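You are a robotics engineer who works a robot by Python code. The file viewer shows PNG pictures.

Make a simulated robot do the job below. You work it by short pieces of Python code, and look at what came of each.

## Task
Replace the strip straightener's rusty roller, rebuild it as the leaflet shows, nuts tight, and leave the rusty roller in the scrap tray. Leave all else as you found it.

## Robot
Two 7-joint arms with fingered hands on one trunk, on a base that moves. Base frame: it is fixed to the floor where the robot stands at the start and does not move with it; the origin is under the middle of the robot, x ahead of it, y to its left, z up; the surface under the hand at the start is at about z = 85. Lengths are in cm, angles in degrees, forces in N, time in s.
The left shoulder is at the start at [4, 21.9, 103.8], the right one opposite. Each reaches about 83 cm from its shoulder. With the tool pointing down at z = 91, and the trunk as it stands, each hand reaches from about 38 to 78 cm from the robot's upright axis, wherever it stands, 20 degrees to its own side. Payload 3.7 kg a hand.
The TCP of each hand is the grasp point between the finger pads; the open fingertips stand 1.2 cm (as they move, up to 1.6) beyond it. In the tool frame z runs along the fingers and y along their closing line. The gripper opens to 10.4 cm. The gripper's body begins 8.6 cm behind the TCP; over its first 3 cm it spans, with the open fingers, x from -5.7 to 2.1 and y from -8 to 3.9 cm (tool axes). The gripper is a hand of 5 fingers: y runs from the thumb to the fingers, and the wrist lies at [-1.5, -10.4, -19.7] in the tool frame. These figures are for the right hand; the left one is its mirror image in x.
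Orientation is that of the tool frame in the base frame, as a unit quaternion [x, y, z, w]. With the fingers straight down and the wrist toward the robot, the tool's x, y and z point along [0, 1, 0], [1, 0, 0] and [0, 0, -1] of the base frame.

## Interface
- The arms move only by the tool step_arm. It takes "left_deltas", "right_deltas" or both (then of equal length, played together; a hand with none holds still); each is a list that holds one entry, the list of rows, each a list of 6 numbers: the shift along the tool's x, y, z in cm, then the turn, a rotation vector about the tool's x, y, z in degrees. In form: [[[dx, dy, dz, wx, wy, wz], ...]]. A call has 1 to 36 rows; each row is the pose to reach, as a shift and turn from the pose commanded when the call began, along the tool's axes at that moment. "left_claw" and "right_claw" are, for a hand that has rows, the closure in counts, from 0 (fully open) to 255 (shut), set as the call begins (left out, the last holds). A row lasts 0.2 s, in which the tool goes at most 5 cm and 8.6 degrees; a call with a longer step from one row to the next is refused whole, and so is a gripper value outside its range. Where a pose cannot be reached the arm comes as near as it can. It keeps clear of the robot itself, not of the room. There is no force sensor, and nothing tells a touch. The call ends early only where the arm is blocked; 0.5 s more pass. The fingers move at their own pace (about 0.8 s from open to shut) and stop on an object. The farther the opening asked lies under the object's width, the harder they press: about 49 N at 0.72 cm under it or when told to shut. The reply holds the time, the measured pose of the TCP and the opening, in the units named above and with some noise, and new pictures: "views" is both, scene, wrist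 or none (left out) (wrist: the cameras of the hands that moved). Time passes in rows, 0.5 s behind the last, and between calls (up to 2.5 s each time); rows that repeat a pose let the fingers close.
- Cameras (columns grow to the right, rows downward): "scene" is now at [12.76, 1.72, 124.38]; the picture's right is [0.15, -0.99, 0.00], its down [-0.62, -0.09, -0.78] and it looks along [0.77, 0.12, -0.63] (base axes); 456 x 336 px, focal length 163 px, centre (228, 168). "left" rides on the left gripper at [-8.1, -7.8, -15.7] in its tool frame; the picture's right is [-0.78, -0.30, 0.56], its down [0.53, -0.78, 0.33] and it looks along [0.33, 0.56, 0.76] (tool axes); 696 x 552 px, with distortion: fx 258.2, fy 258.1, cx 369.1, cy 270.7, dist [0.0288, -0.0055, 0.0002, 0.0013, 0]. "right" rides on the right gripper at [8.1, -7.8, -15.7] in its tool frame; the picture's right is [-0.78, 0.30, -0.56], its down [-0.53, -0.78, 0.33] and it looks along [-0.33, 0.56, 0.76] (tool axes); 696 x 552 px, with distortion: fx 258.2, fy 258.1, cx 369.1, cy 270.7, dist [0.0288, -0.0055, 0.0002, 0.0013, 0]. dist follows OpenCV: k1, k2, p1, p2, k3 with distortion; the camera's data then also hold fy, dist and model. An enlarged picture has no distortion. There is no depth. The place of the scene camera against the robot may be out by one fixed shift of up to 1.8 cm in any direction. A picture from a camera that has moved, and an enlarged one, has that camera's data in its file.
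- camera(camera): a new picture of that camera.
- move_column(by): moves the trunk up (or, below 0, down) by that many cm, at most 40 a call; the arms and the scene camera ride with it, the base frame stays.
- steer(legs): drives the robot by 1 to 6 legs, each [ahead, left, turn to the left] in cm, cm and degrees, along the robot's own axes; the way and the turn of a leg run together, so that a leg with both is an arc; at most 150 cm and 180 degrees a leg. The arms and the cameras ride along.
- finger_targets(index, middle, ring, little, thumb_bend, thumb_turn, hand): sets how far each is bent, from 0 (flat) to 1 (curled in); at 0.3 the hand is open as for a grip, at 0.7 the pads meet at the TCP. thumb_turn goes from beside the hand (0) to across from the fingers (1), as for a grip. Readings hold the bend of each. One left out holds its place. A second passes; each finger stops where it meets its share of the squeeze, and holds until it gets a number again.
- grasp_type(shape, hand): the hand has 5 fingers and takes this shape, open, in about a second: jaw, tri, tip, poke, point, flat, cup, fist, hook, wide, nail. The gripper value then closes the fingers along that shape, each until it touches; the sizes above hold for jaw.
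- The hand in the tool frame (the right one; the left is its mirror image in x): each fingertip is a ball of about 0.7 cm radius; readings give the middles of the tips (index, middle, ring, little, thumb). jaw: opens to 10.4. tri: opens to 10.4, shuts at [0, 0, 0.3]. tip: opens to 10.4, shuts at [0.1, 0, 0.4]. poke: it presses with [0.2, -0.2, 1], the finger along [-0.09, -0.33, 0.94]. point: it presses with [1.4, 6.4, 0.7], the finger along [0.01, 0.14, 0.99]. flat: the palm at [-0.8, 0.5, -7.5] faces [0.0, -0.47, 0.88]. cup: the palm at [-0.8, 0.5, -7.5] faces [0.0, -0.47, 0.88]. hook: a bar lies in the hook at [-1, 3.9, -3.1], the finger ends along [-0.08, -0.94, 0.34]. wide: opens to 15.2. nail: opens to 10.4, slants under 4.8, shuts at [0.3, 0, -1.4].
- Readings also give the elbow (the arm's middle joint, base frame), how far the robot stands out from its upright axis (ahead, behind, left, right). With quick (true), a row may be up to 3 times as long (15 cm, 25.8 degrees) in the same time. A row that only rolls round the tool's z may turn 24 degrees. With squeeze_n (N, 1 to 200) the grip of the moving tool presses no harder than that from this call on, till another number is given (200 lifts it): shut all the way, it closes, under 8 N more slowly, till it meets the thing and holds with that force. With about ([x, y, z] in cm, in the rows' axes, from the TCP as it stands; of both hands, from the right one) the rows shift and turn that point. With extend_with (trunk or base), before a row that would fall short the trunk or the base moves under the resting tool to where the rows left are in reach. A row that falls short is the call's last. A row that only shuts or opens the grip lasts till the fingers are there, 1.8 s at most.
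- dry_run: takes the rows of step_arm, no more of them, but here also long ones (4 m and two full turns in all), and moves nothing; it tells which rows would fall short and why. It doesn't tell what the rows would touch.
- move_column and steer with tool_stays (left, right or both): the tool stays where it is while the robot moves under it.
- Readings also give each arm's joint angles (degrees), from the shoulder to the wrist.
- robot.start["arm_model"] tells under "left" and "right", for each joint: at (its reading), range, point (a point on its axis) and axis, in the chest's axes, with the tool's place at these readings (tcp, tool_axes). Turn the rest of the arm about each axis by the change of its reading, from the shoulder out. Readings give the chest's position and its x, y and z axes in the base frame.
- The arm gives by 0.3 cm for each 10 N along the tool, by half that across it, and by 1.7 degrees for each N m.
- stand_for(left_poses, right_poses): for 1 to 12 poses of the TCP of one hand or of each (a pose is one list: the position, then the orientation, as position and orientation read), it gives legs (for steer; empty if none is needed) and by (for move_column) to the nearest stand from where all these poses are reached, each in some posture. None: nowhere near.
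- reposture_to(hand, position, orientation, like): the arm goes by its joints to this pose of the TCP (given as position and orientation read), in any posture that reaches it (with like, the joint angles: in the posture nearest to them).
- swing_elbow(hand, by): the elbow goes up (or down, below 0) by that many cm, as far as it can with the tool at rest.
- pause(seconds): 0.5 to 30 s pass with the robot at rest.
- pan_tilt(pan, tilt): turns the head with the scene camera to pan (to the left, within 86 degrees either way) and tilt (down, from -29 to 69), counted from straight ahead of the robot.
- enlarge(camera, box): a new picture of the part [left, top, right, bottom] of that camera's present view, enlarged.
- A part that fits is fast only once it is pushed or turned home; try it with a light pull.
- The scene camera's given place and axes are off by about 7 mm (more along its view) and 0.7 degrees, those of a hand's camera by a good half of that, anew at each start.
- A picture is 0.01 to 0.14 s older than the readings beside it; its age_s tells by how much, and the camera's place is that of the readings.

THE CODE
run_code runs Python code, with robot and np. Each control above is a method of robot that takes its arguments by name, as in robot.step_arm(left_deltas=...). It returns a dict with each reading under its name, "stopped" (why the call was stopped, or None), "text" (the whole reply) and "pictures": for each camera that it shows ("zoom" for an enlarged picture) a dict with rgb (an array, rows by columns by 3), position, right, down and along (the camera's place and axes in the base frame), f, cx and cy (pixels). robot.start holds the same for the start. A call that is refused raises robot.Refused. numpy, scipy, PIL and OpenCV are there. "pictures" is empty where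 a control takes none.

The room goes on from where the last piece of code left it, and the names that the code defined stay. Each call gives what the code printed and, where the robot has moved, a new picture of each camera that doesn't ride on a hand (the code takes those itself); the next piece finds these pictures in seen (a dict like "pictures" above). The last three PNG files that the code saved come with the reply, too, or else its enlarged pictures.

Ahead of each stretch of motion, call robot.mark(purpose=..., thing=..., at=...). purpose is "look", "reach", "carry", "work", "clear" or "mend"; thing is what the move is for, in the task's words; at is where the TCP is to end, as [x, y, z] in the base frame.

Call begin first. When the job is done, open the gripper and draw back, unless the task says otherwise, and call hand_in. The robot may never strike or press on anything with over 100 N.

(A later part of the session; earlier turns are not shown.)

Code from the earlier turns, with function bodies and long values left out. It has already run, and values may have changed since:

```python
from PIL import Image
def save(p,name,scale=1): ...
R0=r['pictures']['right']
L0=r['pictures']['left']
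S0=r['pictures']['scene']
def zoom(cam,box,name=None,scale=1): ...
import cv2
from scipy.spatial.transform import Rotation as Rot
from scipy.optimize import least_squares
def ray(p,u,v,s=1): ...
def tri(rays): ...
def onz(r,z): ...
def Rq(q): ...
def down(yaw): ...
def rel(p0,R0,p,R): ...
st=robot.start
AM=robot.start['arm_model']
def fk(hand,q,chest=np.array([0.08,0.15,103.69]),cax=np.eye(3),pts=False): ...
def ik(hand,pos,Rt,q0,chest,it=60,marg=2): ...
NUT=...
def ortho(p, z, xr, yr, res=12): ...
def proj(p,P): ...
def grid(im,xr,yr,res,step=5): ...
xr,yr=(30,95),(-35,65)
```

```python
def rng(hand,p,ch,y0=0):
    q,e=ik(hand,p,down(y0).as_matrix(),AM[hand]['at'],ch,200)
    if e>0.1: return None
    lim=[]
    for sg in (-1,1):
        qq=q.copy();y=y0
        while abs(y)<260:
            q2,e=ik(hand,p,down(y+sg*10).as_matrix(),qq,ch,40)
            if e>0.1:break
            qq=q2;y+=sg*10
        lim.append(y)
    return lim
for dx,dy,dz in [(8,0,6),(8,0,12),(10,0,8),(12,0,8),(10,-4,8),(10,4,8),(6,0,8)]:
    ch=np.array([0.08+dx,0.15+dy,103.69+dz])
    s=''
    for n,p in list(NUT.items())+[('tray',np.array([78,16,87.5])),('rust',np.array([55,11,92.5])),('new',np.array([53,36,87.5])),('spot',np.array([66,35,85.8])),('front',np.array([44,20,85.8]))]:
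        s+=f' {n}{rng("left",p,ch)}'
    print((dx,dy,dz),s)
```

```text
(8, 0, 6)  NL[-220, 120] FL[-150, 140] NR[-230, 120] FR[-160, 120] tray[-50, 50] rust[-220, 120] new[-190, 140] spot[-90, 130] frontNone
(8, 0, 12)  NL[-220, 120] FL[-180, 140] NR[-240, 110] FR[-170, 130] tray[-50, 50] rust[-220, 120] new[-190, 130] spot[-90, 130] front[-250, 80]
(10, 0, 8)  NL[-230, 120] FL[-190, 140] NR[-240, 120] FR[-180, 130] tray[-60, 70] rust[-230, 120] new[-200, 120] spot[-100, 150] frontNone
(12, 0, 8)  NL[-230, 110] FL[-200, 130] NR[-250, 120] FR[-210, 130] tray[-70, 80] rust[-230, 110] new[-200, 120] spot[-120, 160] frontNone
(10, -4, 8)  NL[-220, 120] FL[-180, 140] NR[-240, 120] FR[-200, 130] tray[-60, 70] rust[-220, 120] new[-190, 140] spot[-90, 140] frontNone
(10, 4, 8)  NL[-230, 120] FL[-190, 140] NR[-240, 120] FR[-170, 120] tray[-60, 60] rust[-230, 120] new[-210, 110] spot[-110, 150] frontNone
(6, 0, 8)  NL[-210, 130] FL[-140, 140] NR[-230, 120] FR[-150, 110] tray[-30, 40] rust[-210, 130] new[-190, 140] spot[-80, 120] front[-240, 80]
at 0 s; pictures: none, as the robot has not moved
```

```python
import time
for uv in [(1052,652),(880,397),(125,472),(388,293)]: print(onz(ray(S0,*uv,2.5),85))
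print('leaf top right',tri([ray(S0,911,205,2.5),ray(R0,874,294,1.5)]))
print('leaf bottom left',tri([ray(S0,612,369,2.5),ray(R0,336,244,1.5),ray(L0,817,124,1.5)]))
for uv in [(760,625),(772,700),(783,835)]: print('floor/wall',onz(ray(S0,*uv,2.5),0))
for uv in [(375,684),(745,790)]: print('leg foot',onz(ray(S0,*uv,2.5),0))
print('base front', [onz(ray(S0,570,815,2.5),z) for z in (20,30,40)], tri([ray(S0,570,815,2.5),ray(L0,975,700,1.5)]))
def campose(hand,p,R):
    sx=1 if hand=='right' else -1
    return dict(position=np.array(p)+R.apply([8.1*sx,-7.8,-15.7]),right=R.apply([-0.78,0.30*sx,-0.56*sx]),down=R.apply([-0.53*sx,-0.78,0.33]),along=R.apply([-0.33*sx,0.56,0.76]),f=258.2,cx=369.1,cy=270.7)
ch=np.array([8.08,0.15,111.69])
for p,yaw,pit in [((56,-17,98),45,25),((56,-17,98),60,30),((55,-16,97),60,40),((54,-16,96),70,40),((54,-15,96),50,40)]:
    R=down(yaw)*Rot.from_euler('x',pit,degrees=True)
    q,e=ik('right',np.array(p),R.as_matrix(),AM['right']['at'],ch,200)
    _,_,P,_=fk('right',q,ch,pts=True); c=campose('right',p,R)
    print(p,yaw,pit,'z',R.apply([0,0,1]),'e',round(e,2),'q',q.round(0),'elbow',P[3].round(0),'wr',P[5].round(0),'cam',c['position'].round(0),proj(c,list(NUT.values())).round(0).tolist())
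```

```text
[ 34.635 -38.943  85.   ]
[ 74.826 -40.697  85.   ]
[41.406 65.803 85.   ]
[104.395  61.725  85.   ]
leaf top right (array([ 91.055, -40.489, 110.663]), [0.19, 0.19])
leaf bottom left (array([75.884,  4.316, 85.562]), [0.58, 0.52, 0.5])
floor/wall [ 77.3   -45.938   0.   ]
floor/wall [ 57.59 -45.04   0.  ]
floor/wall [ 31.785 -41.627   0.   ]
leg foot [45.501 59.904  0.   ]
leg foot [ 38.107 -34.852   0.   ]
base front [array([25.581,  3.718, 20.   ]), array([24.352,  3.527, 30.   ]), array([23.124,  3.335, 40.   ])] (array([22.551, 12.73 , 27.316]), [9.4, 9.4])
(56, -17, 98) 45 25 z [-0.299 -0.299 -0.906] e 0.0 q [  71.   30.  -45.   92.   70. -113.    4.] elbow [ 39. -36. 104.] wr [ 56. -19. 120.] cam [ 50. -12. 116.] [[145.0, -317.0], [323.0, -218.0], [191.0, -24.0], [347.0, 11.0]]
(56, -17, 98) 60 30 z [-0.25  -0.433 -0.866] e 0.01 q [  76.   29.  -52.   87.   76. -113.   -9.] elbow [ 40. -36. 106.] wr [ 58. -17. 120.] cam [ 50. -12. 115.] [[331.0, -307.0], [465.0, -188.0], [296.0, -43.0], [430.0, 23.0]]
(55, -16, 97) 60 40 z [-0.321 -0.557 -0.766] e 0.0 q [  83.   26.  -66.   84.   81. -113.   -5.] elbow [ 41. -34. 109.] wr [ 59. -13. 119.] cam [ 50.  -8. 114.] [[380.0, -570.0], [572.0, -367.0], [318.0, -89.0], [482.0, -10.0]]
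(54, -16, 96) 70 40 z [-0.22  -0.604 -0.766] e 0.0 q [  81.   27.  -66.   88.   80. -113.  -12.] elbow [ 41. -35. 108.] wr [ 57. -12. 118.] cam [ 48.  -9. 113.] [[554.0, -478.0], [682.0, -265.0], [417.0, -80.0], [551.0, 27.0]]
(54, -15, 96) 50 40 z [-0.413 -0.492 -0.766] e 0.0 q [  81.   26.  -65.   85.   80. -113.    6.] elbow [ 41. -34. 108.] wr [ 58. -12. 118.] cam [ 50.  -7. 113.] [[223.0, -695.0], [494.0, -494.0], [259.0, -79.0], [451.0, -33.0]]
at 0 s; pictures: none, as the robot has not moved
```

```python
ch=np.array([8.08,4.15,111.69])
for p,yaw,pit in [((56,-17,98),30,-25),((56,-16,98),45,-30),((55,-16,97),45,-45),((54,-14,96),40,-40),((54,-14,96),30,-40),((54,-14,96),20,-45),((56,-14,96),30,-55),((58,-15,96),40,-55)]:
    R=down(yaw)*Rot.from_euler('x',pit,degrees=True)
    q=np.array(AM['right']['at']); pa,Ra=fk('right',q,ch)
    for s in np.linspace(0,1,10):
        Rs=Rot.from_matrix(Ra)*Rot.from_rotvec(s*(Rot.from_matrix(Ra).inv()*R).as_rotvec())
        q,e=ik('right',pa+(np.array(p)-pa)*s,Rs.as_matrix(),q,ch,100)
    _,_,P,_=fk('right',q,ch,pts=True); c=campose('right',p,R)
    print(p,yaw,pit,'z',R.apply([0,0,1]),'e',round(e,2),'q',q.round(0),'elbow',P[3].round(0),'wr',P[5].round(0),'cam',c['position'].round(0),proj(c,list(NUT.values())).round(0).tolist())
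```

```text
(56, -17, 98) 30 -25 z [ 0.366  0.211 -0.906] e 0.0 q [ 27.  52. -11. 127.  58. -65.  12.] elbow [ 23. -43.  95.] wr [ 41. -27. 111.] cam [ 40. -17. 109.] [[6.0, -27.0], [158.0, 48.0], [86.0, 96.0], [227.0, 136.0]]
(56, -16, 98) 45 -30 z [ 0.354  0.354 -0.866] e 0.0 q [ 24.  48.  -5. 119.  77. -61. -12.] elbow [ 22. -41.  93.] wr [ 44. -30. 110.] cam [ 40. -21. 108.] [[152.0, 66.0], [239.0, 115.0], [178.0, 132.0], [276.0, 174.0]]
(55, -16, 97) 45 -45 z [ 0.5    0.5   -0.707] e 0.0 q [  6.  50.   1. 121.  89. -39. -28.] elbow [ 16. -42.  92.] wr [ 41. -32. 104.] cam [ 38. -22. 103.] [[144.0, 111.0], [223.0, 158.0], [179.0, 157.0], [266.0, 202.0]]
(54, -14, 96) 40 -40 z [ 0.492  0.413 -0.766] e 0.0 q [  8.  54.  -6. 129.  67. -37.  -4.] elbow [ 16. -43.  93.] wr [ 39. -28. 104.] cam [ 36. -18. 103.] [[140.0, 82.0], [227.0, 134.0], [191.0, 146.0], [279.0, 189.0]]
(54, -14, 96) 30 -40 z [ 0.557  0.321 -0.766] e 0.0 q [  7.  55. -10. 135.  40. -39.  22.] elbow [ 16. -43.  93.] wr [ 37. -26. 104.] cam [ 36. -15. 103.] [[58.0, 37.0], [178.0, 105.0], [148.0, 130.0], [252.0, 175.0]]
(54, -14, 96) 20 -45 z [ 0.664  0.242 -0.707] e 0.01 q [  6.  53. -16. 140.  10. -42.  45.] elbow [ 16. -43.  93.] wr [ 34. -23. 103.] cam [ 36. -12. 102.] [[-76.0, -20.0], [108.0, 83.0], [92.0, 117.0], [216.0, 169.0]]
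(56, -14, 96) 30 -55 z [ 0.709  0.41  -0.574] e 0.0 q [  0.  51. -11. 129.  26. -16.  26.] elbow [ 14. -42.  92.] wr [ 38. -26.  99.] cam [ 37. -16.  99.] [[3.0, 57.0], [137.0, 138.0], [106.0, 132.0], [220.0, 197.0]]
(58, -15, 96) 40 -55 z [ 0.628  0.527 -0.574] e 0.01 q [ 33.  73. -51. 118.  72.  10.  -3.] elbow [ 19. -48. 103.] wr [ 42. -30.  99.] cam [ 40. -20.  99.] [[63.0, 92.0], [169.0, 157.0], [116.0, 135.0], [228.0, 200.0]]
at 0 s; pictures: none, as the robot has not moved
```

```python
def ik_pref(hand,p,R,q0,ch,j,val):
    lo=np.array(AM[hand]['range'])[:,0]+3; hi=np.array(AM[hand]['range'])[:,1]-3
    def f(q):
        pp,RR=fk(hand,q,ch); return np.r_[pp-p,20*cv2.Rodrigues(R.as_matrix()@RR.T)[0].ravel(),0.02*(q[j]-val)]
    s=least_squares(f,np.clip(q0,lo+.1,hi-.1),bounds=(lo,hi)); return s.x,np.linalg.norm(s.fun[:6])
for p,yaw,pit in [((58,-14,98),45,-30),((58,-14,97),50,-35),((60,-13,97),45,-30),((60,-14,97),55,-30),((58,-13,96),45,-20)]:
  for v in (15,25):
    R=down(yaw)*Rot.from_euler('x',pit,degrees=True)
    q,e=ik_pref('right',np.array(p),R,np.array([24,30,-5,119,77,-61,-12.]),ch,1,v)
    _,_,P,_=fk('right',q,ch,pts=True); c=campose('right',p,R)
    print(p,yaw,pit,'e',round(e,2),'q',q.round(0),'elbow',P[3].round(0),'wr',P[5].round(0),'cam',c['position'].round(0),proj(c,list(NUT.values())).round(0).tolist())
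```

```text
(58, -14, 98) 45 -30 e 0.0 q [ 29.  15.  11. 117.  59. -91. -24.] elbow [ 29. -26.  86.] wr [ 46. -28. 110.] cam [ 42. -19. 108.] [[133.0, 61.0], [230.0, 115.0], [155.0, 134.0], [268.0, 178.0]]
(58, -14, 98) 45 -30 e 0.0 q [ 28.  25.   4. 117.  64. -81. -19.] elbow [ 27. -31.  87.] wr [ 46. -28. 110.] cam [ 42. -19. 108.] [[133.0, 61.0], [230.0, 115.0], [155.0, 134.0], [268.0, 178.0]]
(58, -14, 97) 50 -35 e 0.0 q [ 26.  15.  13. 113.  67. -87. -32.] elbow [ 27. -27.  85.] wr [ 46. -30. 107.] cam [ 42. -21. 105.] [[164.0, 86.0], [247.0, 136.0], [179.0, 138.0], [280.0, 187.0]]
(58, -14, 97) 50 -35 e 0.0 q [ 24.  25.   6. 113.  73. -77. -28.] elbow [ 26. -31.  87.] wr [ 46. -30. 107.] cam [ 42. -21. 105.] [[164.0, 86.0], [247.0, 136.0], [179.0, 138.0], [280.0, 187.0]]
(60, -13, 97) 45 -30 e 0.0 q [ 30.  15.   8. 113.  57. -87. -25.] elbow [ 29. -26.  86.] wr [ 48. -27. 109.] cam [ 44. -18. 107.] [[110.0, 40.0], [221.0, 103.0], [127.0, 115.0], [260.0, 170.0]]
(60, -13, 97) 45 -30 e 0.0 q [ 29.  25.   0. 113.  63. -78. -20.] elbow [ 28. -31.  88.] wr [ 48. -27. 109.] cam [ 44. -18. 107.] [[110.0, 40.0], [221.0, 103.0], [127.0, 115.0], [260.0, 170.0]]
(60, -14, 97) 55 -30 e 0.0 q [ 34.  15.  11. 104.  66. -93. -35.] elbow [ 31. -26.  88.] wr [ 50. -30. 109.] cam [ 45. -21. 107.] [[180.0, 74.0], [262.0, 125.0], [179.0, 123.0], [284.0, 176.0]]
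(60, -14, 97) 55 -30 e 0.0 q [ 33.  25.   3. 104.  74. -83. -32.] elbow [ 29. -31.  89.] wr [ 50. -30. 109.] cam [ 45. -21. 107.] [[180.0, 74.0], [262.0, 125.0], [179.0, 123.0], [284.0, 176.0]]
(58, -13, 96) 45 -20 e 0.0 q [ 33.  15.   5. 115.  53. -97. -21.] elbow [ 30. -26.  87.] wr [ 47. -26. 111.] cam [ 43. -16. 108.] [[148.0, 8.0], [254.0, 71.0], [171.0, 101.0], [293.0, 149.0]]
(58, -13, 96) 45 -20 e 0.0 q [ 33.  25.  -2. 115.  59. -88. -15.] elbow [ 29. -31.  89.] wr [ 47. -26. 111.] cam [ 43. -16. 108.] [[148.0, 8.0], [254.0, 71.0], [171.0, 101.0], [293.0, 149.0]]
at 0 s; pictures: none, as the robot has not moved
```

```python
LOG=[]; last={}
def keep(r):
    global last
    last={k:v for k,v in r.items() if k!='pictures'}; LOG.append(last); 
    if r.get('stopped'): print('STOPPED:',r['stopped'])
    return r
robot.mark(purpose='reach',thing='near left nut',at=[55.4,39.3,115.8])
r=keep(robot.move_column(by=10)); print(r['text'])
r=keep(robot.steer(legs=[[8,4,0]])); print(r['text'])
```

```text
time_s: 1.9
left_position: [47.4, 35.31, 115.71]
left_orientation: [0.707, 0.707, -0.001, 0.001]
left_opening: 10.35
left_shape: jaw
left_bend: [0.3, 0.3, 0.3, 0.3, 0.3, 0.97]
left_fingertips: [[-0.56, 5.8, 0.26], [1.07, 5.91, 0.4], [2.83, 5.99, 0.05], [4.25, 5.7, -1.88], [0.01, -5.91, 0.26]]
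left_joint angles: [77.9, 52.7, -24.2, 100.7, 64.7, -115.4, 25.8]
left_elbow: [23.65, 46.53, 111.0]
right_position: [56.95, -15.22, 113.93]
right_orientation: [0.707, 0.707, -0.002, -0.001]
right_opening: 10.36
right_shape: jaw
right_bend: [0.3, 0.3, 0.3, 0.3, 0.3, 0.97]
right_fingertips: [[0.57, 5.8, 0.24], [-1.05, 5.82, 0.39], [-2.86, 5.85, -0.06], [-4.34, 5.76, -1.99], [0.06, -5.93, 0.23]]
right_joint angles: [81.7, 18.3, -32.9, 86.7, 39.1, -115.5, 33.4]
right_elbow: [34.31, -30.76, 110.55]
trunk travel left (down, up): [-37.5, 9.6]
robot x, y, heading: [0.04, 0.22, 0.2]
stands out: [64.6, 36.0, 54.5, 38.2]
chest position: [0.28, 0.06, 113.52]
chest axes: [[1.0, 0.0, -0.0025], [0.0, 1.0, -0.0011], [0.0025, 0.0011, 1.0]]
head pan, tilt: [8.6, 38.8]
time_s: 3.6
left_position: [55.33, 39.21, 115.72]
left_orientation: [0.707, 0.707, -0.002, 0.001]
left_opening: 10.37
left_shape: jaw
left_bend: [0.3, 0.3, 0.3, 0.3, 0.3, 0.97]
left_fingertips: [[-0.56, 5.8, 0.26], [1.07, 5.91, 0.4], [2.83, 5.99, 0.05], [4.25, 5.7, -1.88], [0.01, -5.91, 0.26]]
left_joint angles: [78.1, 52.6, -24.2, 100.7, 64.8, -115.5, 25.8]
left_elbow: [31.75, 50.65, 111.53]
right_position: [65.06, -11.27, 113.95]
right_orientation: [0.707, 0.707, -0.002, -0.001]
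right_opening: 10.38
right_shape: jaw
right_bend: [0.3, 0.3, 0.3, 0.3, 0.3, 0.97]
right_fingertips: [[0.57, 5.8, 0.24], [-1.05, 5.82, 0.39], [-2.86, 5.85, -0.06], [-4.34, 5.76, -1.99], [0.06, -5.93, 0.23]]
right_joint angles: [81.8, 18.3, -32.9, 86.8, 39.1, -115.6, 33.4]
right_elbow: [42.21, -26.81, 110.73]
trunk travel left (down, up): [-37.3, 9.9]
robot x, y, heading: [7.6, 4.03, 0.2]
stands out: [64.6, 36.0, 54.5, 38.2]
chest position: [8.42, 4.14, 113.51]
chest axes: [[1.0, 0.0, -0.003], [0.0, 1.0, -0.0013], [0.003, 0.0013, 1.0]]
head pan, tilt: [8.6, 38.8]
at 4 s; pictures: scene
```

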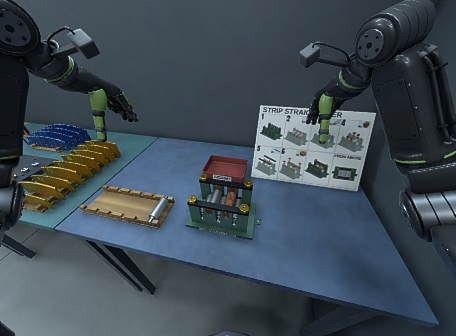

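```python
S1=robot.camera(camera='scene')['pictures']['scene']; L1=robot.camera(camera='left')['pictures']['left']; R1=robot.camera(camera='right')['pictures']['right']
print(L1['position'],S1['position'],R1['position'])
def boxof(p,P,m=12,asp=None):
    uv=proj(p,P); lo=uv.min(0)-m; hi=uv.max(0)+m
    H,W=p['rgb'].shape[:2]
    return [max(0,lo[0]),max(0,lo[1]),min(W,hi[0]),min(H,hi[1])]
DEVPTS=np.array([[47,2,85],[48,25,85],[62,25,85],[61,1,85]]+[list(v) for v in NUT.values()])
ZL1=zoom('left',boxof(L1,DEVPTS),'a.png',1.5)
ZS1=zoom('scene',boxof(S1,DEVPTS,4),'b.png',2.3)
ZR1=zoom('right',boxof(R1,DEVPTS),None)
ch=np.array([8.2,4.1,113.5])
pR=np.array([57,-16.5,101]); RR=down(50)*Rot.from_euler('x',-33,degrees=True)
q,e=ik_pref('right',pR,RR,np.array([24,30,-5,119,77,-61,-12.]),ch,1,18)
_,_,P,_=fk('right',q,ch,pts=True); c=campose('right',pR,RR)
print('e',round(e,2),'q',q.round(0),'elbow',P[3].round(0),'wr',P[5].round(0),'cam',c['position'].round(0),proj(c,list(NUT.values())).round(0).tolist())
# joint-space path check
q0=np.array(last['right_joint angles'])
for s in np.linspace(0,1,6):
    p_,_,P,_=fk('right',q0+(q-q0)*s,ch,pts=True); print(p_.round(0),P[3].round(0),P[5].round(0))
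qR=q
```

```text
[ 47.63  31.3  131.59] [ 20.95   5.84 134.15] [ 57.38  -3.09 129.68]
e 0.0 q [ 29.  18.  16. 114.  69. -93. -29.] elbow [ 28. -28.  88.] wr [ 46. -32. 112.] cam [ 41. -23. 110.] [[161.0, 108.0], [239.0, 149.0], [172.0, 165.0], [265.0, 201.0]]
[ 65. -11. 114.] [ 42. -27. 111.] [ 54. -13. 134.]
[ 63. -10. 110.] [ 41. -27. 106.] [ 54. -16. 130.]
[ 62. -10. 107.] [ 39. -27. 101.] [ 53. -20. 125.]
[ 61. -11. 105.] [ 37. -28.  96.] [ 52. -25. 121.]
[ 59. -13. 103.] [ 33. -28.  92.] [ 49. -29. 116.]
[ 57. -17. 101.] [ 28. -28.  88.] [ 46. -32. 112.]
at 4 s; pictures: a.png, b.png
```

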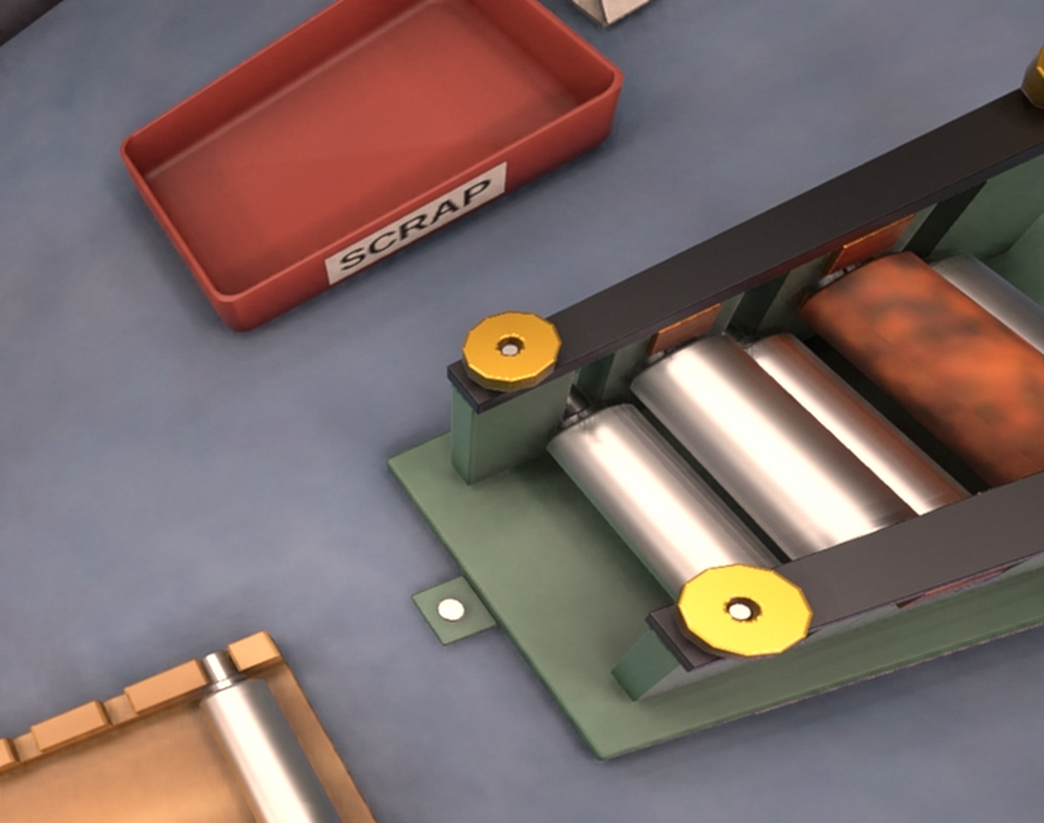

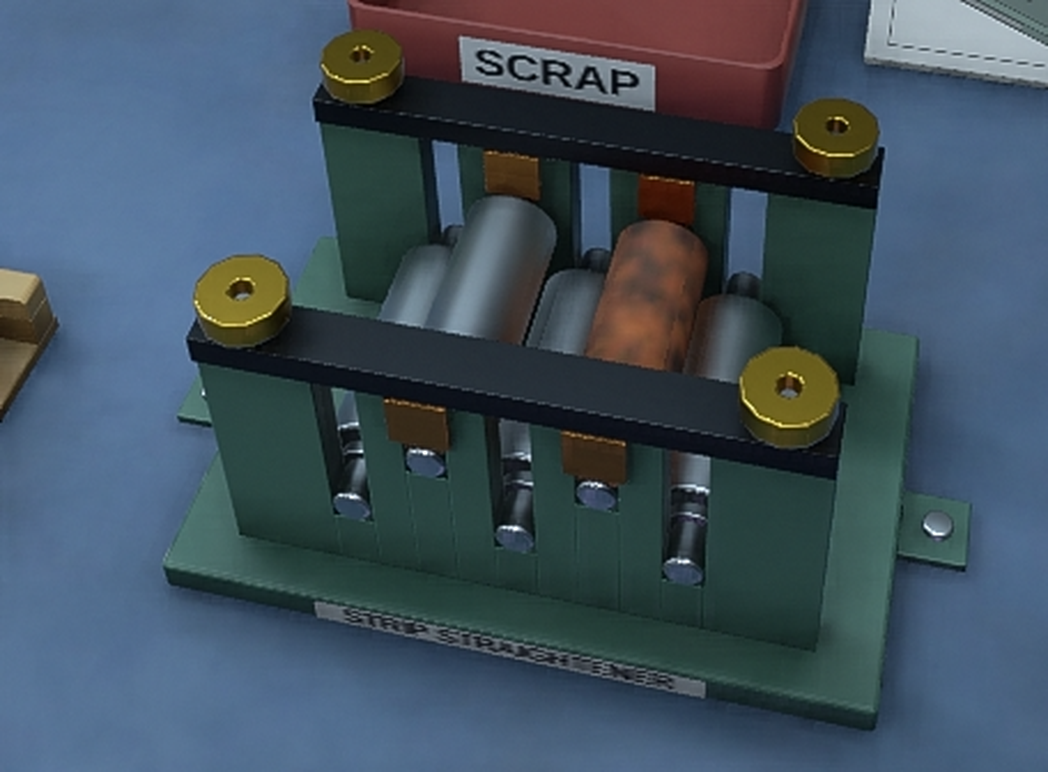

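```python
pR=np.array([55.5,-17.5,105]); RR=down(48)*Rot.from_euler('x',-30,degrees=True)
q,e=ik_pref('right',pR,RR,qR,ch,1,19)
_,_,P,_=fk('right',q,ch,pts=True); c=campose('right',pR,RR)
print('e',round(e,2),'q',q.round(0),'elbow',P[3].round(0),'wr',P[5].round(0),'cam',c['position'].round(0),proj(c,list(NUT.values())).round(0).tolist())
dmin=99
for s in np.linspace(0,1,8):
    p_,_,P,_=fk('right',q0+(q-q0)*s,ch,pts=True); d=np.hypot(max(0,35.5-P[3][0]),P[3][2]-85); dmin=min(d,dmin); print(p_.round(0),P[3].round(0),P[5].round(0),round(d,1))
if dmin>9.3 and e<0.1:
    robot.mark(purpose='clear',thing='right hand, out of the left wrist\'s way',at=list(pR))
    r=keep(robot.reposture_to(hand='right',position=list(pR),orientation=list(RR.as_quat()),like=list(q))); print(r['text'])
    R2=robot.camera(camera='right')['pictures']['right']; save(R2,'a.png',1.3)
    ZR2=zoom('right',boxof(R2,DEVPTS,8),'b.png',1.5)
```

```text
e 0.0 q [  36.   19.   17.  117.   68. -101.  -21.] elbow [ 31. -29.  91.] wr [ 44. -33. 117.] cam [ 40. -23. 115.] [[156.0, 124.0], [232.0, 158.0], [169.0, 189.0], [256.0, 214.0]]
[ 65. -11. 114.] [ 42. -27. 111.] [ 54. -13. 134.] 25.9
[ 64. -11. 112.] [ 42. -27. 108.] [ 54. -15. 132.] 22.6
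[ 62. -11. 111.] [ 41. -27. 104.] [ 53. -18. 130.] 19.4
[ 61. -11. 109.] [ 40. -28. 101.] [ 52. -21. 127.] 16.3
[ 60. -12. 108.] [ 38. -28.  98.] [ 51. -24. 125.] 13.3
[ 59. -14. 107.] [ 36. -28.  96.] [ 49. -27. 122.] 10.5
[ 57. -15. 106.] [ 34. -29.  93.] [ 47. -30. 119.] 8.2
[ 55. -18. 105.] [ 31. -29.  91.] [ 44. -33. 117.] 7.1
at 4 s; pictures: none, as the robot has not moved
```

```python
res=[]
import itertools
for x,y,z,yaw,pit,v in itertools.product((56,60),(-17,-20),(103,106),(45,58),(-10,-18),(18,25)):
    p=np.array([x,y,z],float); R=down(yaw)*Rot.from_euler('x',pit,degrees=True)
    c=campose('right',p,R); uv=proj(c,list(NUT.values()))
    if uv[:,1].min()<45: continue
    q,e=ik_pref('right',p,R,qR,ch,1,v)
    _,_,P,_=fk('right',q,ch,pts=True); d=np.hypot(max(0,35.5-P[3][0]),P[3][2]-85)
    if e<0.05 and d>9.5 and P[3][1]>-32 and P[5][1]>-34: print((x,y,z,yaw,pit,v),q.round(0),P[3].round(0),P[5].round(0),round(d,1),c['position'].round(0),uv.round(0).tolist())
```

```text
(56, -17, 103, 58, -10, 18) [  48.   24.    2.  105.   68. -112.  -22.] [ 35. -31.  96.] [ 50. -29. 121.] 10.6 [ 44. -22. 117.] [[244.0, 67.0], [311.0, 105.0], [239.0, 138.0], [319.0, 171.0]]
(56, -17, 103, 58, -10, 25) [  48.   25.    1.  105.   69. -111.  -22.] [ 35. -31.  96.] [ 50. -29. 121.] 10.7 [ 44. -22. 117.] [[244.0, 67.0], [311.0, 105.0], [239.0, 138.0], [319.0, 171.0]]
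(56, -17, 106, 45, -10, 18) [  51.   25.   -0.  111.   63. -112.   -8.] [ 36. -31.  97.] [ 47. -28. 124.] 12.0 [ 43. -19. 120.] [[162.0, 60.0], [249.0, 94.0], [178.0, 155.0], [272.0, 173.0]]
(56, -17, 106, 45, -10, 25) [  51.   25.   -0.  111.   63. -112.   -8.] [ 36. -31.  97.] [ 47. -28. 124.] 12.0 [ 43. -19. 120.] [[162.0, 60.0], [249.0, 94.0], [178.0, 155.0], [272.0, 173.0]]
(56, -17, 106, 45, -18, 25) [  45.   25.    5.  114.   64. -106.  -11.] [ 34. -31.  95.] [ 46. -29. 122.] 9.9 [ 42. -20. 119.] [[150.0, 87.0], [236.0, 121.0], [167.0, 172.0], [261.0, 192.0]]
(56, -17, 106, 58, -10, 18) [  53.   26.   -1.  103.   72. -112.  -19.] [ 36. -32.  98.] [ 50. -29. 124.] 13.0 [ 44. -22. 120.] [[238.0, 87.0], [303.0, 121.0], [232.0, 159.0], [309.0, 186.0]]
(56, -17, 106, 58, -10, 25) [  53.   26.   -1.  103.   72. -112.  -19.] [ 36. -32.  98.] [ 50. -29. 124.] 13.0 [ 44. -22. 120.] [[238.0, 87.0], [303.0, 121.0], [232.0, 159.0], [309.0, 186.0]]
(56, -17, 106, 58, -18, 18) [  48.   21.    8.  106.   70. -112.  -23.] [ 35. -30.  95.] [ 49. -31. 122.] 10.5 [ 43. -23. 119.] [[225.0, 114.0], [288.0, 146.0], [221.0, 177.0], [297.0, 204.0]]
(56, -17, 106, 58, -18, 25) [  48.   25.    5.  106.   73. -108.  -21.] [ 35. -31.  96.] [ 49. -31. 122.] 10.9 [ 43. -23. 119.] [[225.0, 114.0], [288.0, 146.0], [221.0, 177.0], [297.0, 204.0]]
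(56, -20, 106, 45, -18, 18) [  46.   22.   12.  112.   62. -112.  -17.] [ 34. -30.  95.] [ 46. -32. 122.] 9.6 [ 42. -23. 119.] [[145.0, 73.0], [230.0, 109.0], [160.0, 152.0], [253.0, 175.0]]
(56, -20, 106, 45, -18, 25) [  45.   25.   10.  112.   65. -109.  -15.] [ 34. -32.  95.] [ 46. -32. 122.] 10.0 [ 42. -23. 119.] [[145.0, 73.0], [230.0, 109.0], [160.0, 152.0], [253.0, 175.0]]
(60, -17, 103, 58, -10, 18) [  52.   20.    2.   95.   61. -112.  -29.] [ 37. -29.  97.] [ 54. -29. 121.] 11.8 [ 48. -22. 117.] [[210.0, 48.0], [287.0, 92.0], [195.0, 122.0], [291.0, 161.0]]
(60, -17, 103, 58, -10, 25) [  52.   25.   -3.   95.   67. -107.  -27.] [ 36. -31.  98.] [ 54. -29. 121.] 12.5 [ 48. -22. 117.] [[210.0, 48.0], [287.0, 92.0], [195.0, 122.0], [291.0, 161.0]]
(60, -17, 103, 58, -18, 18) [  48.   18.    8.   98.   64. -109.  -32.] [ 36. -28.  95.] [ 53. -31. 119.] 9.9 [ 47. -23. 116.] [[199.0, 78.0], [273.0, 120.0], [186.0, 141.0], [279.0, 179.0]]
(60, -17, 103, 58, -18, 25) [  47.   25.    2.   98.   71. -102.  -29.] [ 34. -31.  96.] [ 53. -31. 119.] 10.6 [ 47. -23. 116.] [[199.0, 78.0], [273.0, 120.0], [186.0, 141.0], [279.0, 179.0]]
(60, -17, 106, 45, -18, 18) [  49.   18.    7.  105.   56. -108.  -19.] [ 36. -28.  96.] [ 50. -29. 122.] 10.5 [ 46. -20. 119.] [[104.0, 70.0], [206.0, 110.0], [111.0, 162.0], [228.0, 186.0]]
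(60, -17, 106, 45, -18, 25) [  49.   25.    1.  105.   62. -101.  -15.] [ 35. -31.  96.] [ 50. -29. 122.] 11.2 [ 46. -20. 119.] [[104.0, 70.0], [206.0, 110.0], [111.0, 162.0], [228.0, 186.0]]
(60, -17, 106, 58, -10, 18) [  57.   22.   -1.   94.   65. -112.  -26.] [ 38. -30.  99.] [ 54. -29. 124.] 14.2 [ 48. -22. 120.] [[205.0, 71.0], [280.0, 110.0], [191.0, 146.0], [281.0, 177.0]]
(60, -17, 106, 58, -10, 25) [  57.   25.   -4.   94.   68. -109.  -24.] [ 37. -31. 100.] [ 54. -29. 124.] 14.6 [ 48. -22. 120.] [[205.0, 71.0], [280.0, 110.0], [191.0, 146.0], [281.0, 177.0]]
(60, -17, 106, 58, -18, 18) [  53.   18.    8.   96.   64. -111.  -29.] [ 37. -28.  97.] [ 53. -31. 122.] 11.9 [ 47. -23. 119.] [[193.0, 99.0], [265.0, 136.0], [179.0, 164.0], [269.0, 196.0]]
(60, -17, 106, 58, -18, 25) [  52.   25.    1.   96.   71. -104.  -26.] [ 36. -31.  98.] [ 53. -31. 122.] 12.5 [ 47. -23. 119.] [[193.0, 99.0], [265.0, 136.0], [179.0, 164.0], [269.0, 196.0]]
(60, -20, 106, 45, -18, 18) [  50.   18.   12.  103.   56. -111.  -23.] [ 36. -28.  96.] [ 50. -32. 122.] 10.8 [ 46. -23. 119.] [[100.0, 55.0], [201.0, 97.0], [106.0, 140.0], [221.0, 169.0]]
(60, -20, 106, 45, -18, 25) [  49.   25.    6.  103.   62. -105.  -19.] [ 35. -32.  96.] [ 50. -32. 122.] 11.2 [ 46. -23. 119.] [[100.0, 55.0], [201.0, 97.0], [106.0, 140.0], [221.0, 169.0]]
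(60, -20, 106, 58, -10, 18) [  57.   26.    0.   91.   68. -112.  -29.] [ 37. -32. 100.] [ 54. -32. 124.] 14.6 [ 48. -25. 120.] [[206.0, 59.0], [278.0, 98.0], [192.0, 127.0], [279.0, 161.0]]
(60, -20, 106, 58, -10, 25) [  57.   26.    0.   91.   68. -112.  -29.] [ 37. -32. 100.] [ 54. -32. 124.] 14.7 [ 48. -25. 120.] [[206.0, 59.0], [278.0, 98.0], [192.0, 127.0], [279.0, 161.0]]
at 4 s; pictures: none, as the robot has not moved
```

```python
pR=np.array([60,-18,103.3]); RR=down(58)*Rot.from_euler('x',-16,degrees=True)
q,e=ik_pref('right',pR,RR,qR,ch,1,21)
_,_,P,_=fk('right',q,ch,pts=True); print(e,q.round(0),P[3],P[5])
robot.mark(purpose='clear',thing="right hand, out of the left wrist's way",at=[float(v) for v in pR])
r=keep(robot.reposture_to(hand='right',position=[float(v) for v in pR],orientation=[float(v) for v in RR.as_quat()],like=[float(v) for v in q])); print(r['text'])
R2=robot.camera(camera='right')['pictures']['right']; save(R2,'a.png',1.3)
ZR2=zoom('right',boxof(R2,DEVPTS,8),'b.png',1.5)
```

```text
1.1221573328949618e-11 [  49.   21.    6.   96.   66. -108.  -31.] [ 35.727 -29.466  95.835] [ 53.071 -31.917 119.372]
STOPPED: stopped (right hand): the arm was blocked; the commanded pose is now the measured one
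time_s: 5.1
left_position: [55.28, 39.45, 115.83]
left_orientation: [0.707, 0.707, -0.001, 0.001]
left_opening: 10.37
left_shape: jaw
left_bend: [0.3, 0.3, 0.3, 0.3, 0.3, 0.97]
left_fingertips: [[-0.56, 5.8, 0.26], [1.07, 5.91, 0.4], [2.83, 5.99, 0.05], [4.25, 5.7, -1.88], [0.01, -5.91, 0.26]]
left_joint angles: [78.0, 52.5, -24.4, 100.7, 64.7, -115.5, 25.9]
left_elbow: [31.87, 50.76, 111.36]
right_position: [63.86, -14.38, 106.98]
right_orientation: [0.462, 0.887, 0.011, 0.008]
right_opening: 10.39
right_shape: jaw
right_bend: [0.3, 0.3, 0.3, 0.3, 0.3, 0.97]
right_fingertips: [[0.57, 5.8, 0.24], [-1.05, 5.82, 0.39], [-2.75, 5.84, -0.01], [-4.34, 5.76, -1.99], [0.06, -5.93, 0.23]]
right_joint angles: [72.5, 35.9, -36.0, 91.5, 67.9, -93.8, 4.9]
right_elbow: [37.76, -35.5, 107.58]
trunk travel left (down, up): [-37.3, 9.8]
robot x, y, heading: [7.58, 4.05, 0.3]
stands out: [63.9, 36.0, 54.5, 47.3]
chest position: [8.12, 4.24, 113.56]
chest axes: [[1.0, 0.0016, -0.0016], [-0.0017, 1.0, -0.0018], [0.0016, 0.0018, 1.0]]
head pan, tilt: [8.6, 38.8]
stopped (right hand): the arm was blocked; the commanded pose is now the measured one
at 5 s; pictures: scene, a.png, b.png
```

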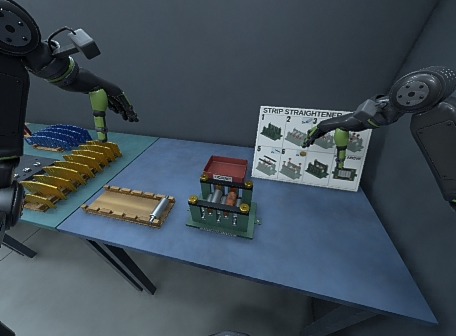

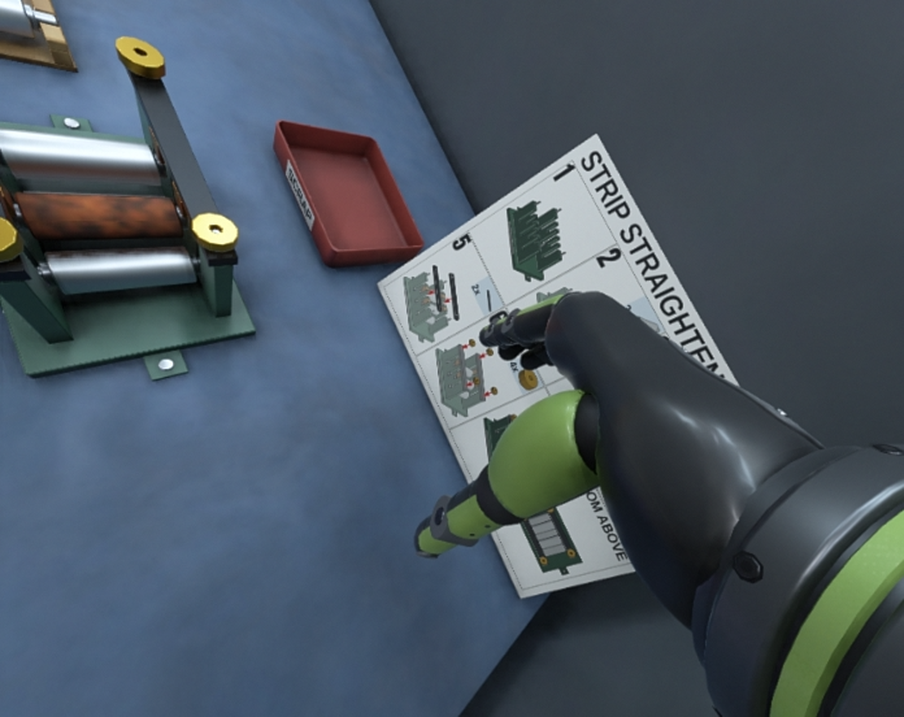

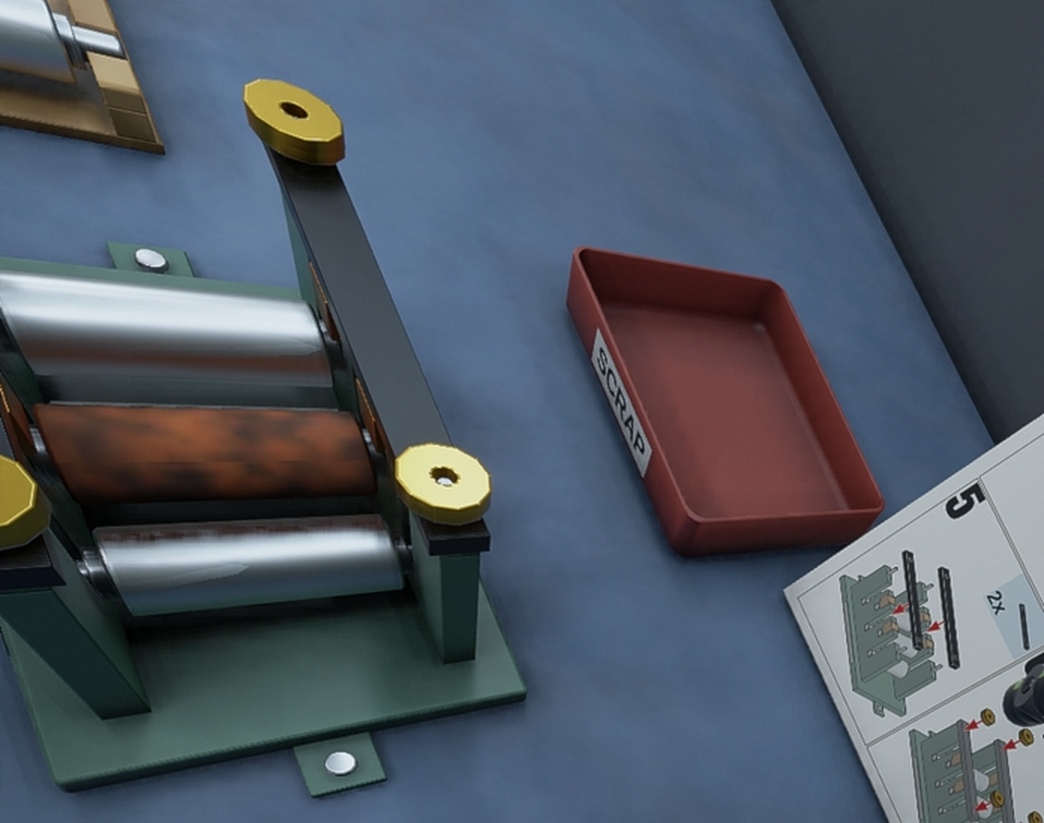

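```python
qn=np.array(last['right_joint angles']); pn,Rn=fk('right',qn,ch)
for v in (36,30,25,20,15,10):
    q,e=ik_pref('right',pn,Rot.from_matrix(Rn),qn,ch,1,v); _,_,P,_=fk('right',q,ch,pts=True); print(v,round(e,2),q.round(0),P[3].round(1),P[5].round(1))
print(R2['position'],proj(R2,list(NUT.values())))
```

```text
36 0.0 [ 72.  36. -36.  92.  68. -94.   5.] [ 37.7 -35.6 107.2] [ 55.3 -22.3 126.5]
30 0.0 [  68.   30.  -26.   92.   61. -100.    2.] [ 38.6 -33.  104.9] [ 55.3 -22.3 126.5]
25 0.0 [  66.   25.  -20.   92.   55. -105.   -2.] [ 39.3 -30.7 103.4] [ 55.3 -22.3 126.5]
20 0.0 [  64.   20.  -13.   92.   49. -110.   -5.] [ 39.9 -28.3 102.3] [ 55.3 -22.3 126.5]
15 0.0 [  64.   17.  -10.   92.   45. -112.   -7.] [ 40.1 -27.  101.9] [ 55.3 -22.3 126.5]
10 0.01 [  64.   17.  -10.   92.   45. -112.   -7.] [ 40.1 -27.  101.9] [ 55.3 -22.3 126.5]
[ 52.44 -12.45 122.43] [[-46.939   4.281]
 [126.722  44.629]
 [  6.529 178.891]
 [178.012 176.393]]
at 5 s; pictures: none, as the robot has not moved
```

```python
robot.mark(purpose='mend',thing='right elbow away from the wall',at=last['right_position'])
r=keep(robot.swing_elbow(hand='right',by=-4.5))
for k in ('right_position','right_orientation','right_joint angles','right_elbow','stands out','robot x, y, heading','left_position','chest position'): print(k,last[k])
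p0=last['left_position'];R0_=down(0)
for n,p in NUT.items():
    for sg in (-1,1):
        rows=[rel(p0,R0_,p,down(sg*y)) for y in range(0,196,15)]
        d=robot.dry_run(left_deltas=[rows]); print(n,sg,d['text'].split('\n')[0][:160])
```

```text
right_position [63.95, -14.48, 106.93]
right_orientation [0.461, 0.887, 0.014, 0.009]
right_joint angles [64.9, 23.8, -18.0, 92.1, 53.1, -106.2, -2.3]
right_elbow [39.31, -29.95, 103.08]
stands out [64.0, 35.9, 54.5, 41.1]
robot x, y, heading [7.6, 4.05, 0.3]
left_position [55.33, 39.36, 115.74]
chest position [8.29, 4.25, 113.76]
NL -1 left hand would fall short: row 14 (row 14: joint 3, 7 at its end (1 is at the shoulder); short by 0.2 cm and 35.0 degrees; another posture of the arm reaches t
NL 1 left hand would fall short: row 10, 11, 12, 13 (row 10: joint 3, 7 at its end (1 is at the shoulder); short by 0.1 cm and 6.0 degrees; another posture of the ar
FL -1 left hand would fall short: row 14 (row 14: joint 3, 7 at its end (1 is at the shoulder); short by 0.2 cm and 14.0 degrees; another posture of the arm reaches t
FL 1 left hand would fall short: row 12, 13 (row 12: joint 3, 7 at its end (1 is at the shoulder); short by 0.2 cm and 15.0 degrees; another posture of the arm reach
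NR -1 left hand would fall short: row 14 (row 14: the arm would meet the robot's body; short by 0.0 cm and 41.0 degrees; another posture of the arm reaches the last p
NR 1 left hand would fall short: row 10, 11, 12, 13 (row 10: the arm would meet the robot's body; short by 0.0 cm and 11.0 degrees; another posture of the arm reache
FR -1 left hand would fall short: row 13, 14 (row 13: joint 5, 6 at its end (1 is at the shoulder); short by 0.1 cm and 16.0 degrees; no clear posture reaches the las
FR 1 left hand would fall short: row 10, 11, 12, 13, 14 (row 10: the arm would meet the robot's body; short by 0.0 cm and 13.0 degrees; the last pose is in reach wit
at 6 s; pictures: scene
```

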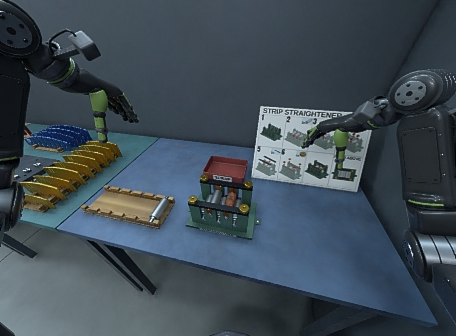

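```python
CMD={'p':np.array([55.31,39.34,115.76]),'R':down(0)}
HIST=[]
def yaw_of(R):
    y=R.apply([0,1,0]); return np.degrees(np.arctan2(y[1],y[0]))
def meas():
    return np.array(last['left_position']),Rq(last['left_orientation'])
def report():
    p,R=meas(); dp=p-CMD['p']; dr=(R*CMD['R'].inv()).as_rotvec(degrees=True)
    print(f"t={last['time_s']} cmd",CMD['p'].round(2),'yaw',round(yaw_of(CMD['R']),1),'| meas-cmd',dp.round(2),dr.round(2),'| open',last['left_opening'],'| q',np.round(last['left_joint angles']).astype(int).tolist(),'chest z',last['chest position'][2])
def send(poses,claw=None,squeeze=None,quiet=False):
    r=None
    for i in range(0,len(poses),36):
        ch_=poses[i:i+36]
        rows=[[float(x) for x in rel(CMD['p'],CMD['R'],p,R)] for p,R in ch_]
        kw=dict(left_deltas=[rows])
        if claw is not None and i==0: kw['left_claw']=int(claw)
        if squeeze is not None and i==0: kw['squeeze_n']=squeeze
        r=keep(robot.step_arm(**kw))
        if r.get('stopped'):
            print(r['text']); CMD['p'],CMD['R']=meas(); raise RuntimeError('stopped: '+str(r['stopped']))
        CMD['p'],CMD['R']=np.array(ch_[-1][0],float),ch_[-1][1]
        HIST.append((CMD['p'].copy(),CMD['R'],*meas(),last))
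        extra=[l for l in r['text'].split('\n') if ':' not in l[:40] and not l.startswith('at ')]
        if extra: print('NOTE',extra)
    if not quiet: report()
    return r
def path(wps,start=None):
    """wps: list of (pos, Rot, max cm per row[, max deg per row])"""
    p0,R0=start or (CMD['p'],CMD['R']); out=[]
    for w in wps:
        p,R,v=np.array(w[0],float),w[1],w[2]; wd=w[3] if len(w)>3 else 8.0
        rv=(R0.inv()*R).as_rotvec(); n=max(1,int(np.ceil(max(np.linalg.norm(p-p0)/v,np.degrees(np.linalg.norm(rv))/wd)-1e-6)))
        for k in range(1,n+1): out.append((p0+(p-p0)*k/n,R0*Rot.from_rotvec(rv*k/n)))
        p0,R0=p,R
    return out
def tips(): return np.array(last['left_fingertips'])
def shot(cam='left'):
    p=robot.camera(camera=cam)['pictures'][cam]; p['cmd']=(CMD['p'].copy(),CMD['R']); p['meas']=meas(); p['tips']=tips(); return p
def zoomat(cam,full,P,half,name=None,scale=1.0):
    uv=proj(full,P).mean(0); H,W=full['rgb'].shape[:2]; hx,hy=half,half*H/W
    cx=np.clip(uv[0],hx,W-hx); cy=np.clip(uv[1],hy,H-hy)
    z=zoom(cam,[round(cx-hx),round(cy-hy),round(cx+hx),round(cy+hy)],name,scale); z['cmd']=(CMD['p'].copy(),CMD['R']); z['meas']=meas(); z['tips']=tips(); return z
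robot.mark(purpose='reach',thing='near left nut',at=[51.0,21.2,97.4])
r=keep(robot.grasp_type(shape='tri',hand='left')); print(tips(),last['left_bend'],last['left_opening'])
send(path([((53,28,107),down(-55),3)]),claw=130); print(tips(),last['left_bend'])
L2=shot(); save(L2,'a.png',1.4)
ZL2=zoomat('left',L2,[NUT['NL']],58,'b.png')
```

```text
[[-0.8   5.8   0.23]
 [ 0.84  5.9   0.42]
 [ 2.48 -0.75 -5.24]
 [ 3.65 -0.9  -5.58]
 [ 0.01 -5.91  0.26]] [0.31, 0.3, 0.93, 0.93, 0.3, 0.97] 10.19
NOTE ["left joints allow a turn about the tool's z of: [140.0, -200.0]"]
t=9.6 cmd [ 53.  28. 107.] yaw -55.0 | meas-cmd [-0.04 -0.01  0.33] [-0.14  0.07  0.02] | open 5.12 | q [66, 53, -30, 106, 92, -96, -8] chest z 113.76
[[-0.9   3.24  0.38]
 [ 0.86  3.29  0.46]
 [ 2.49 -0.71 -5.53]
 [ 3.69 -0.92 -6.16]
 [-0.01 -3.34  0.32]] [0.51, 0.51, 0.95, 0.96, 0.5, 1.0]
at 10 s; pictures: scene, a.png, b.png
```

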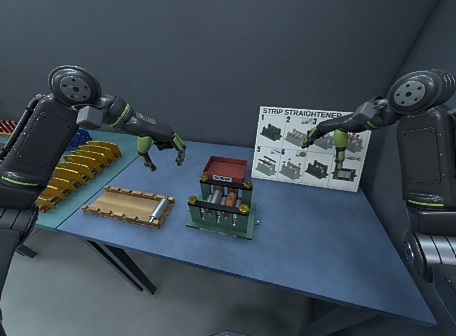

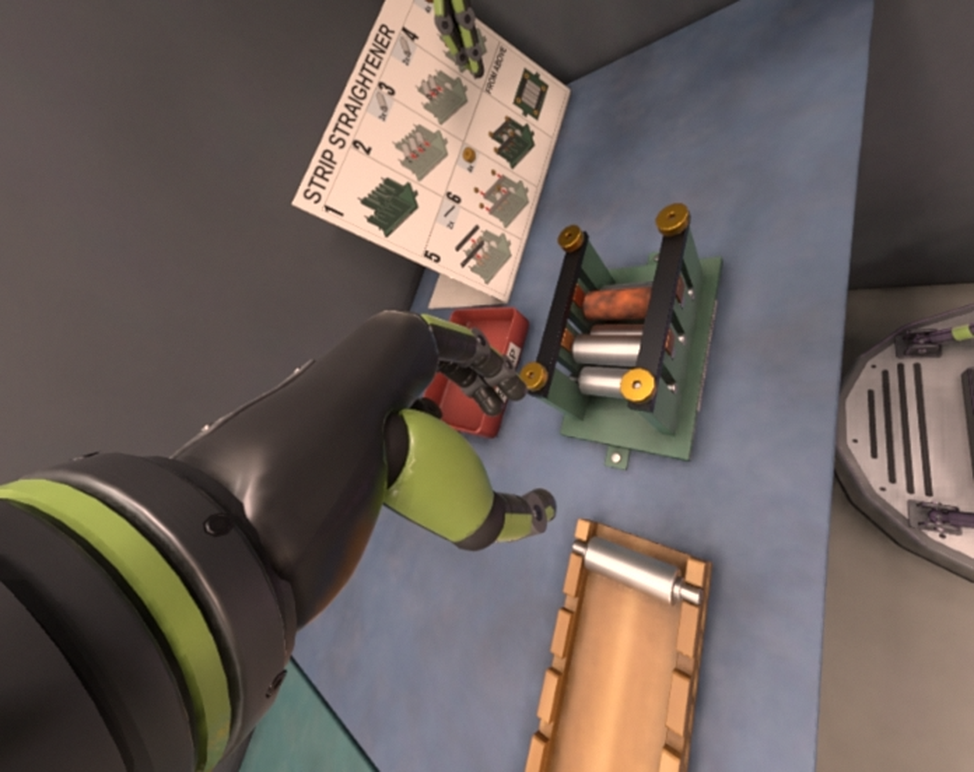

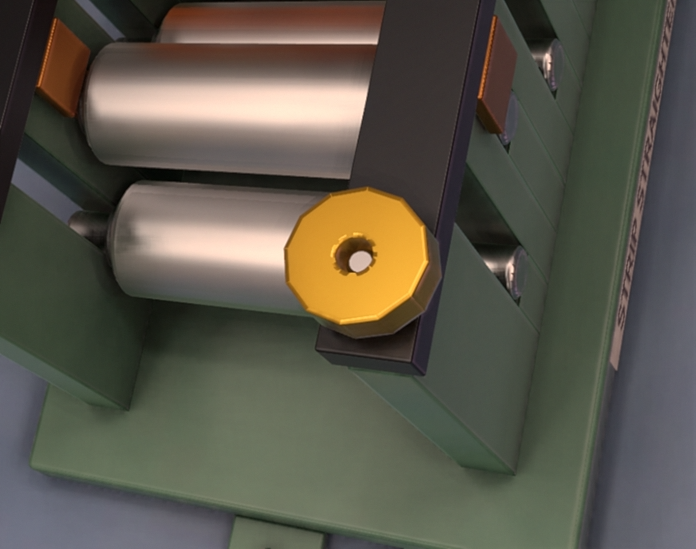

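```python
ZL2d=zoomat('left',L2,[[55,13,93]],125,'a.png',1.6)
ZL2n={n:zoomat('left',L2,[p],58) for n,p in NUT.items()}
ZL2r=zoomat('left',L2,[[53,36,87]],70)
R3=shot('right'); ZR3=zoom('right',boxof(R3,DEVPTS,8))
send(path([((51.0,21.2,101.0),down(-135),3)])); print(tips())
L3=shot()
ZL3d=zoomat('left',L3,[[55,13,93]],170,'b.png',1.6)
ZL3n={n:zoomat('left',L3,[p],58) for n,p in NUT.items()}
ZL3=zoomat('left',L3,[[51,21.2,98.5]],90,'c.png',1.4)
```

```text
NOTE ["left joints allow a turn about the tool's z of: [90.0, -260.0]"]
t=12.2 cmd [ 51.   21.2 101. ] yaw -135.0 | meas-cmd [ 0.01 -0.31  0.29] [-0.02  0.26 -0.18] | open 5.12 | q [81, 38, -62, 85, 120, -109, -78] chest z 113.56
[[-0.9   3.24  0.38]
 [ 0.86  3.29  0.46]
 [ 2.49 -0.71 -5.53]
 [ 3.69 -0.92 -6.16]
 [-0.01 -3.34  0.32]]
at 12 s; pictures: scene, a.png, b.png, c.png
```

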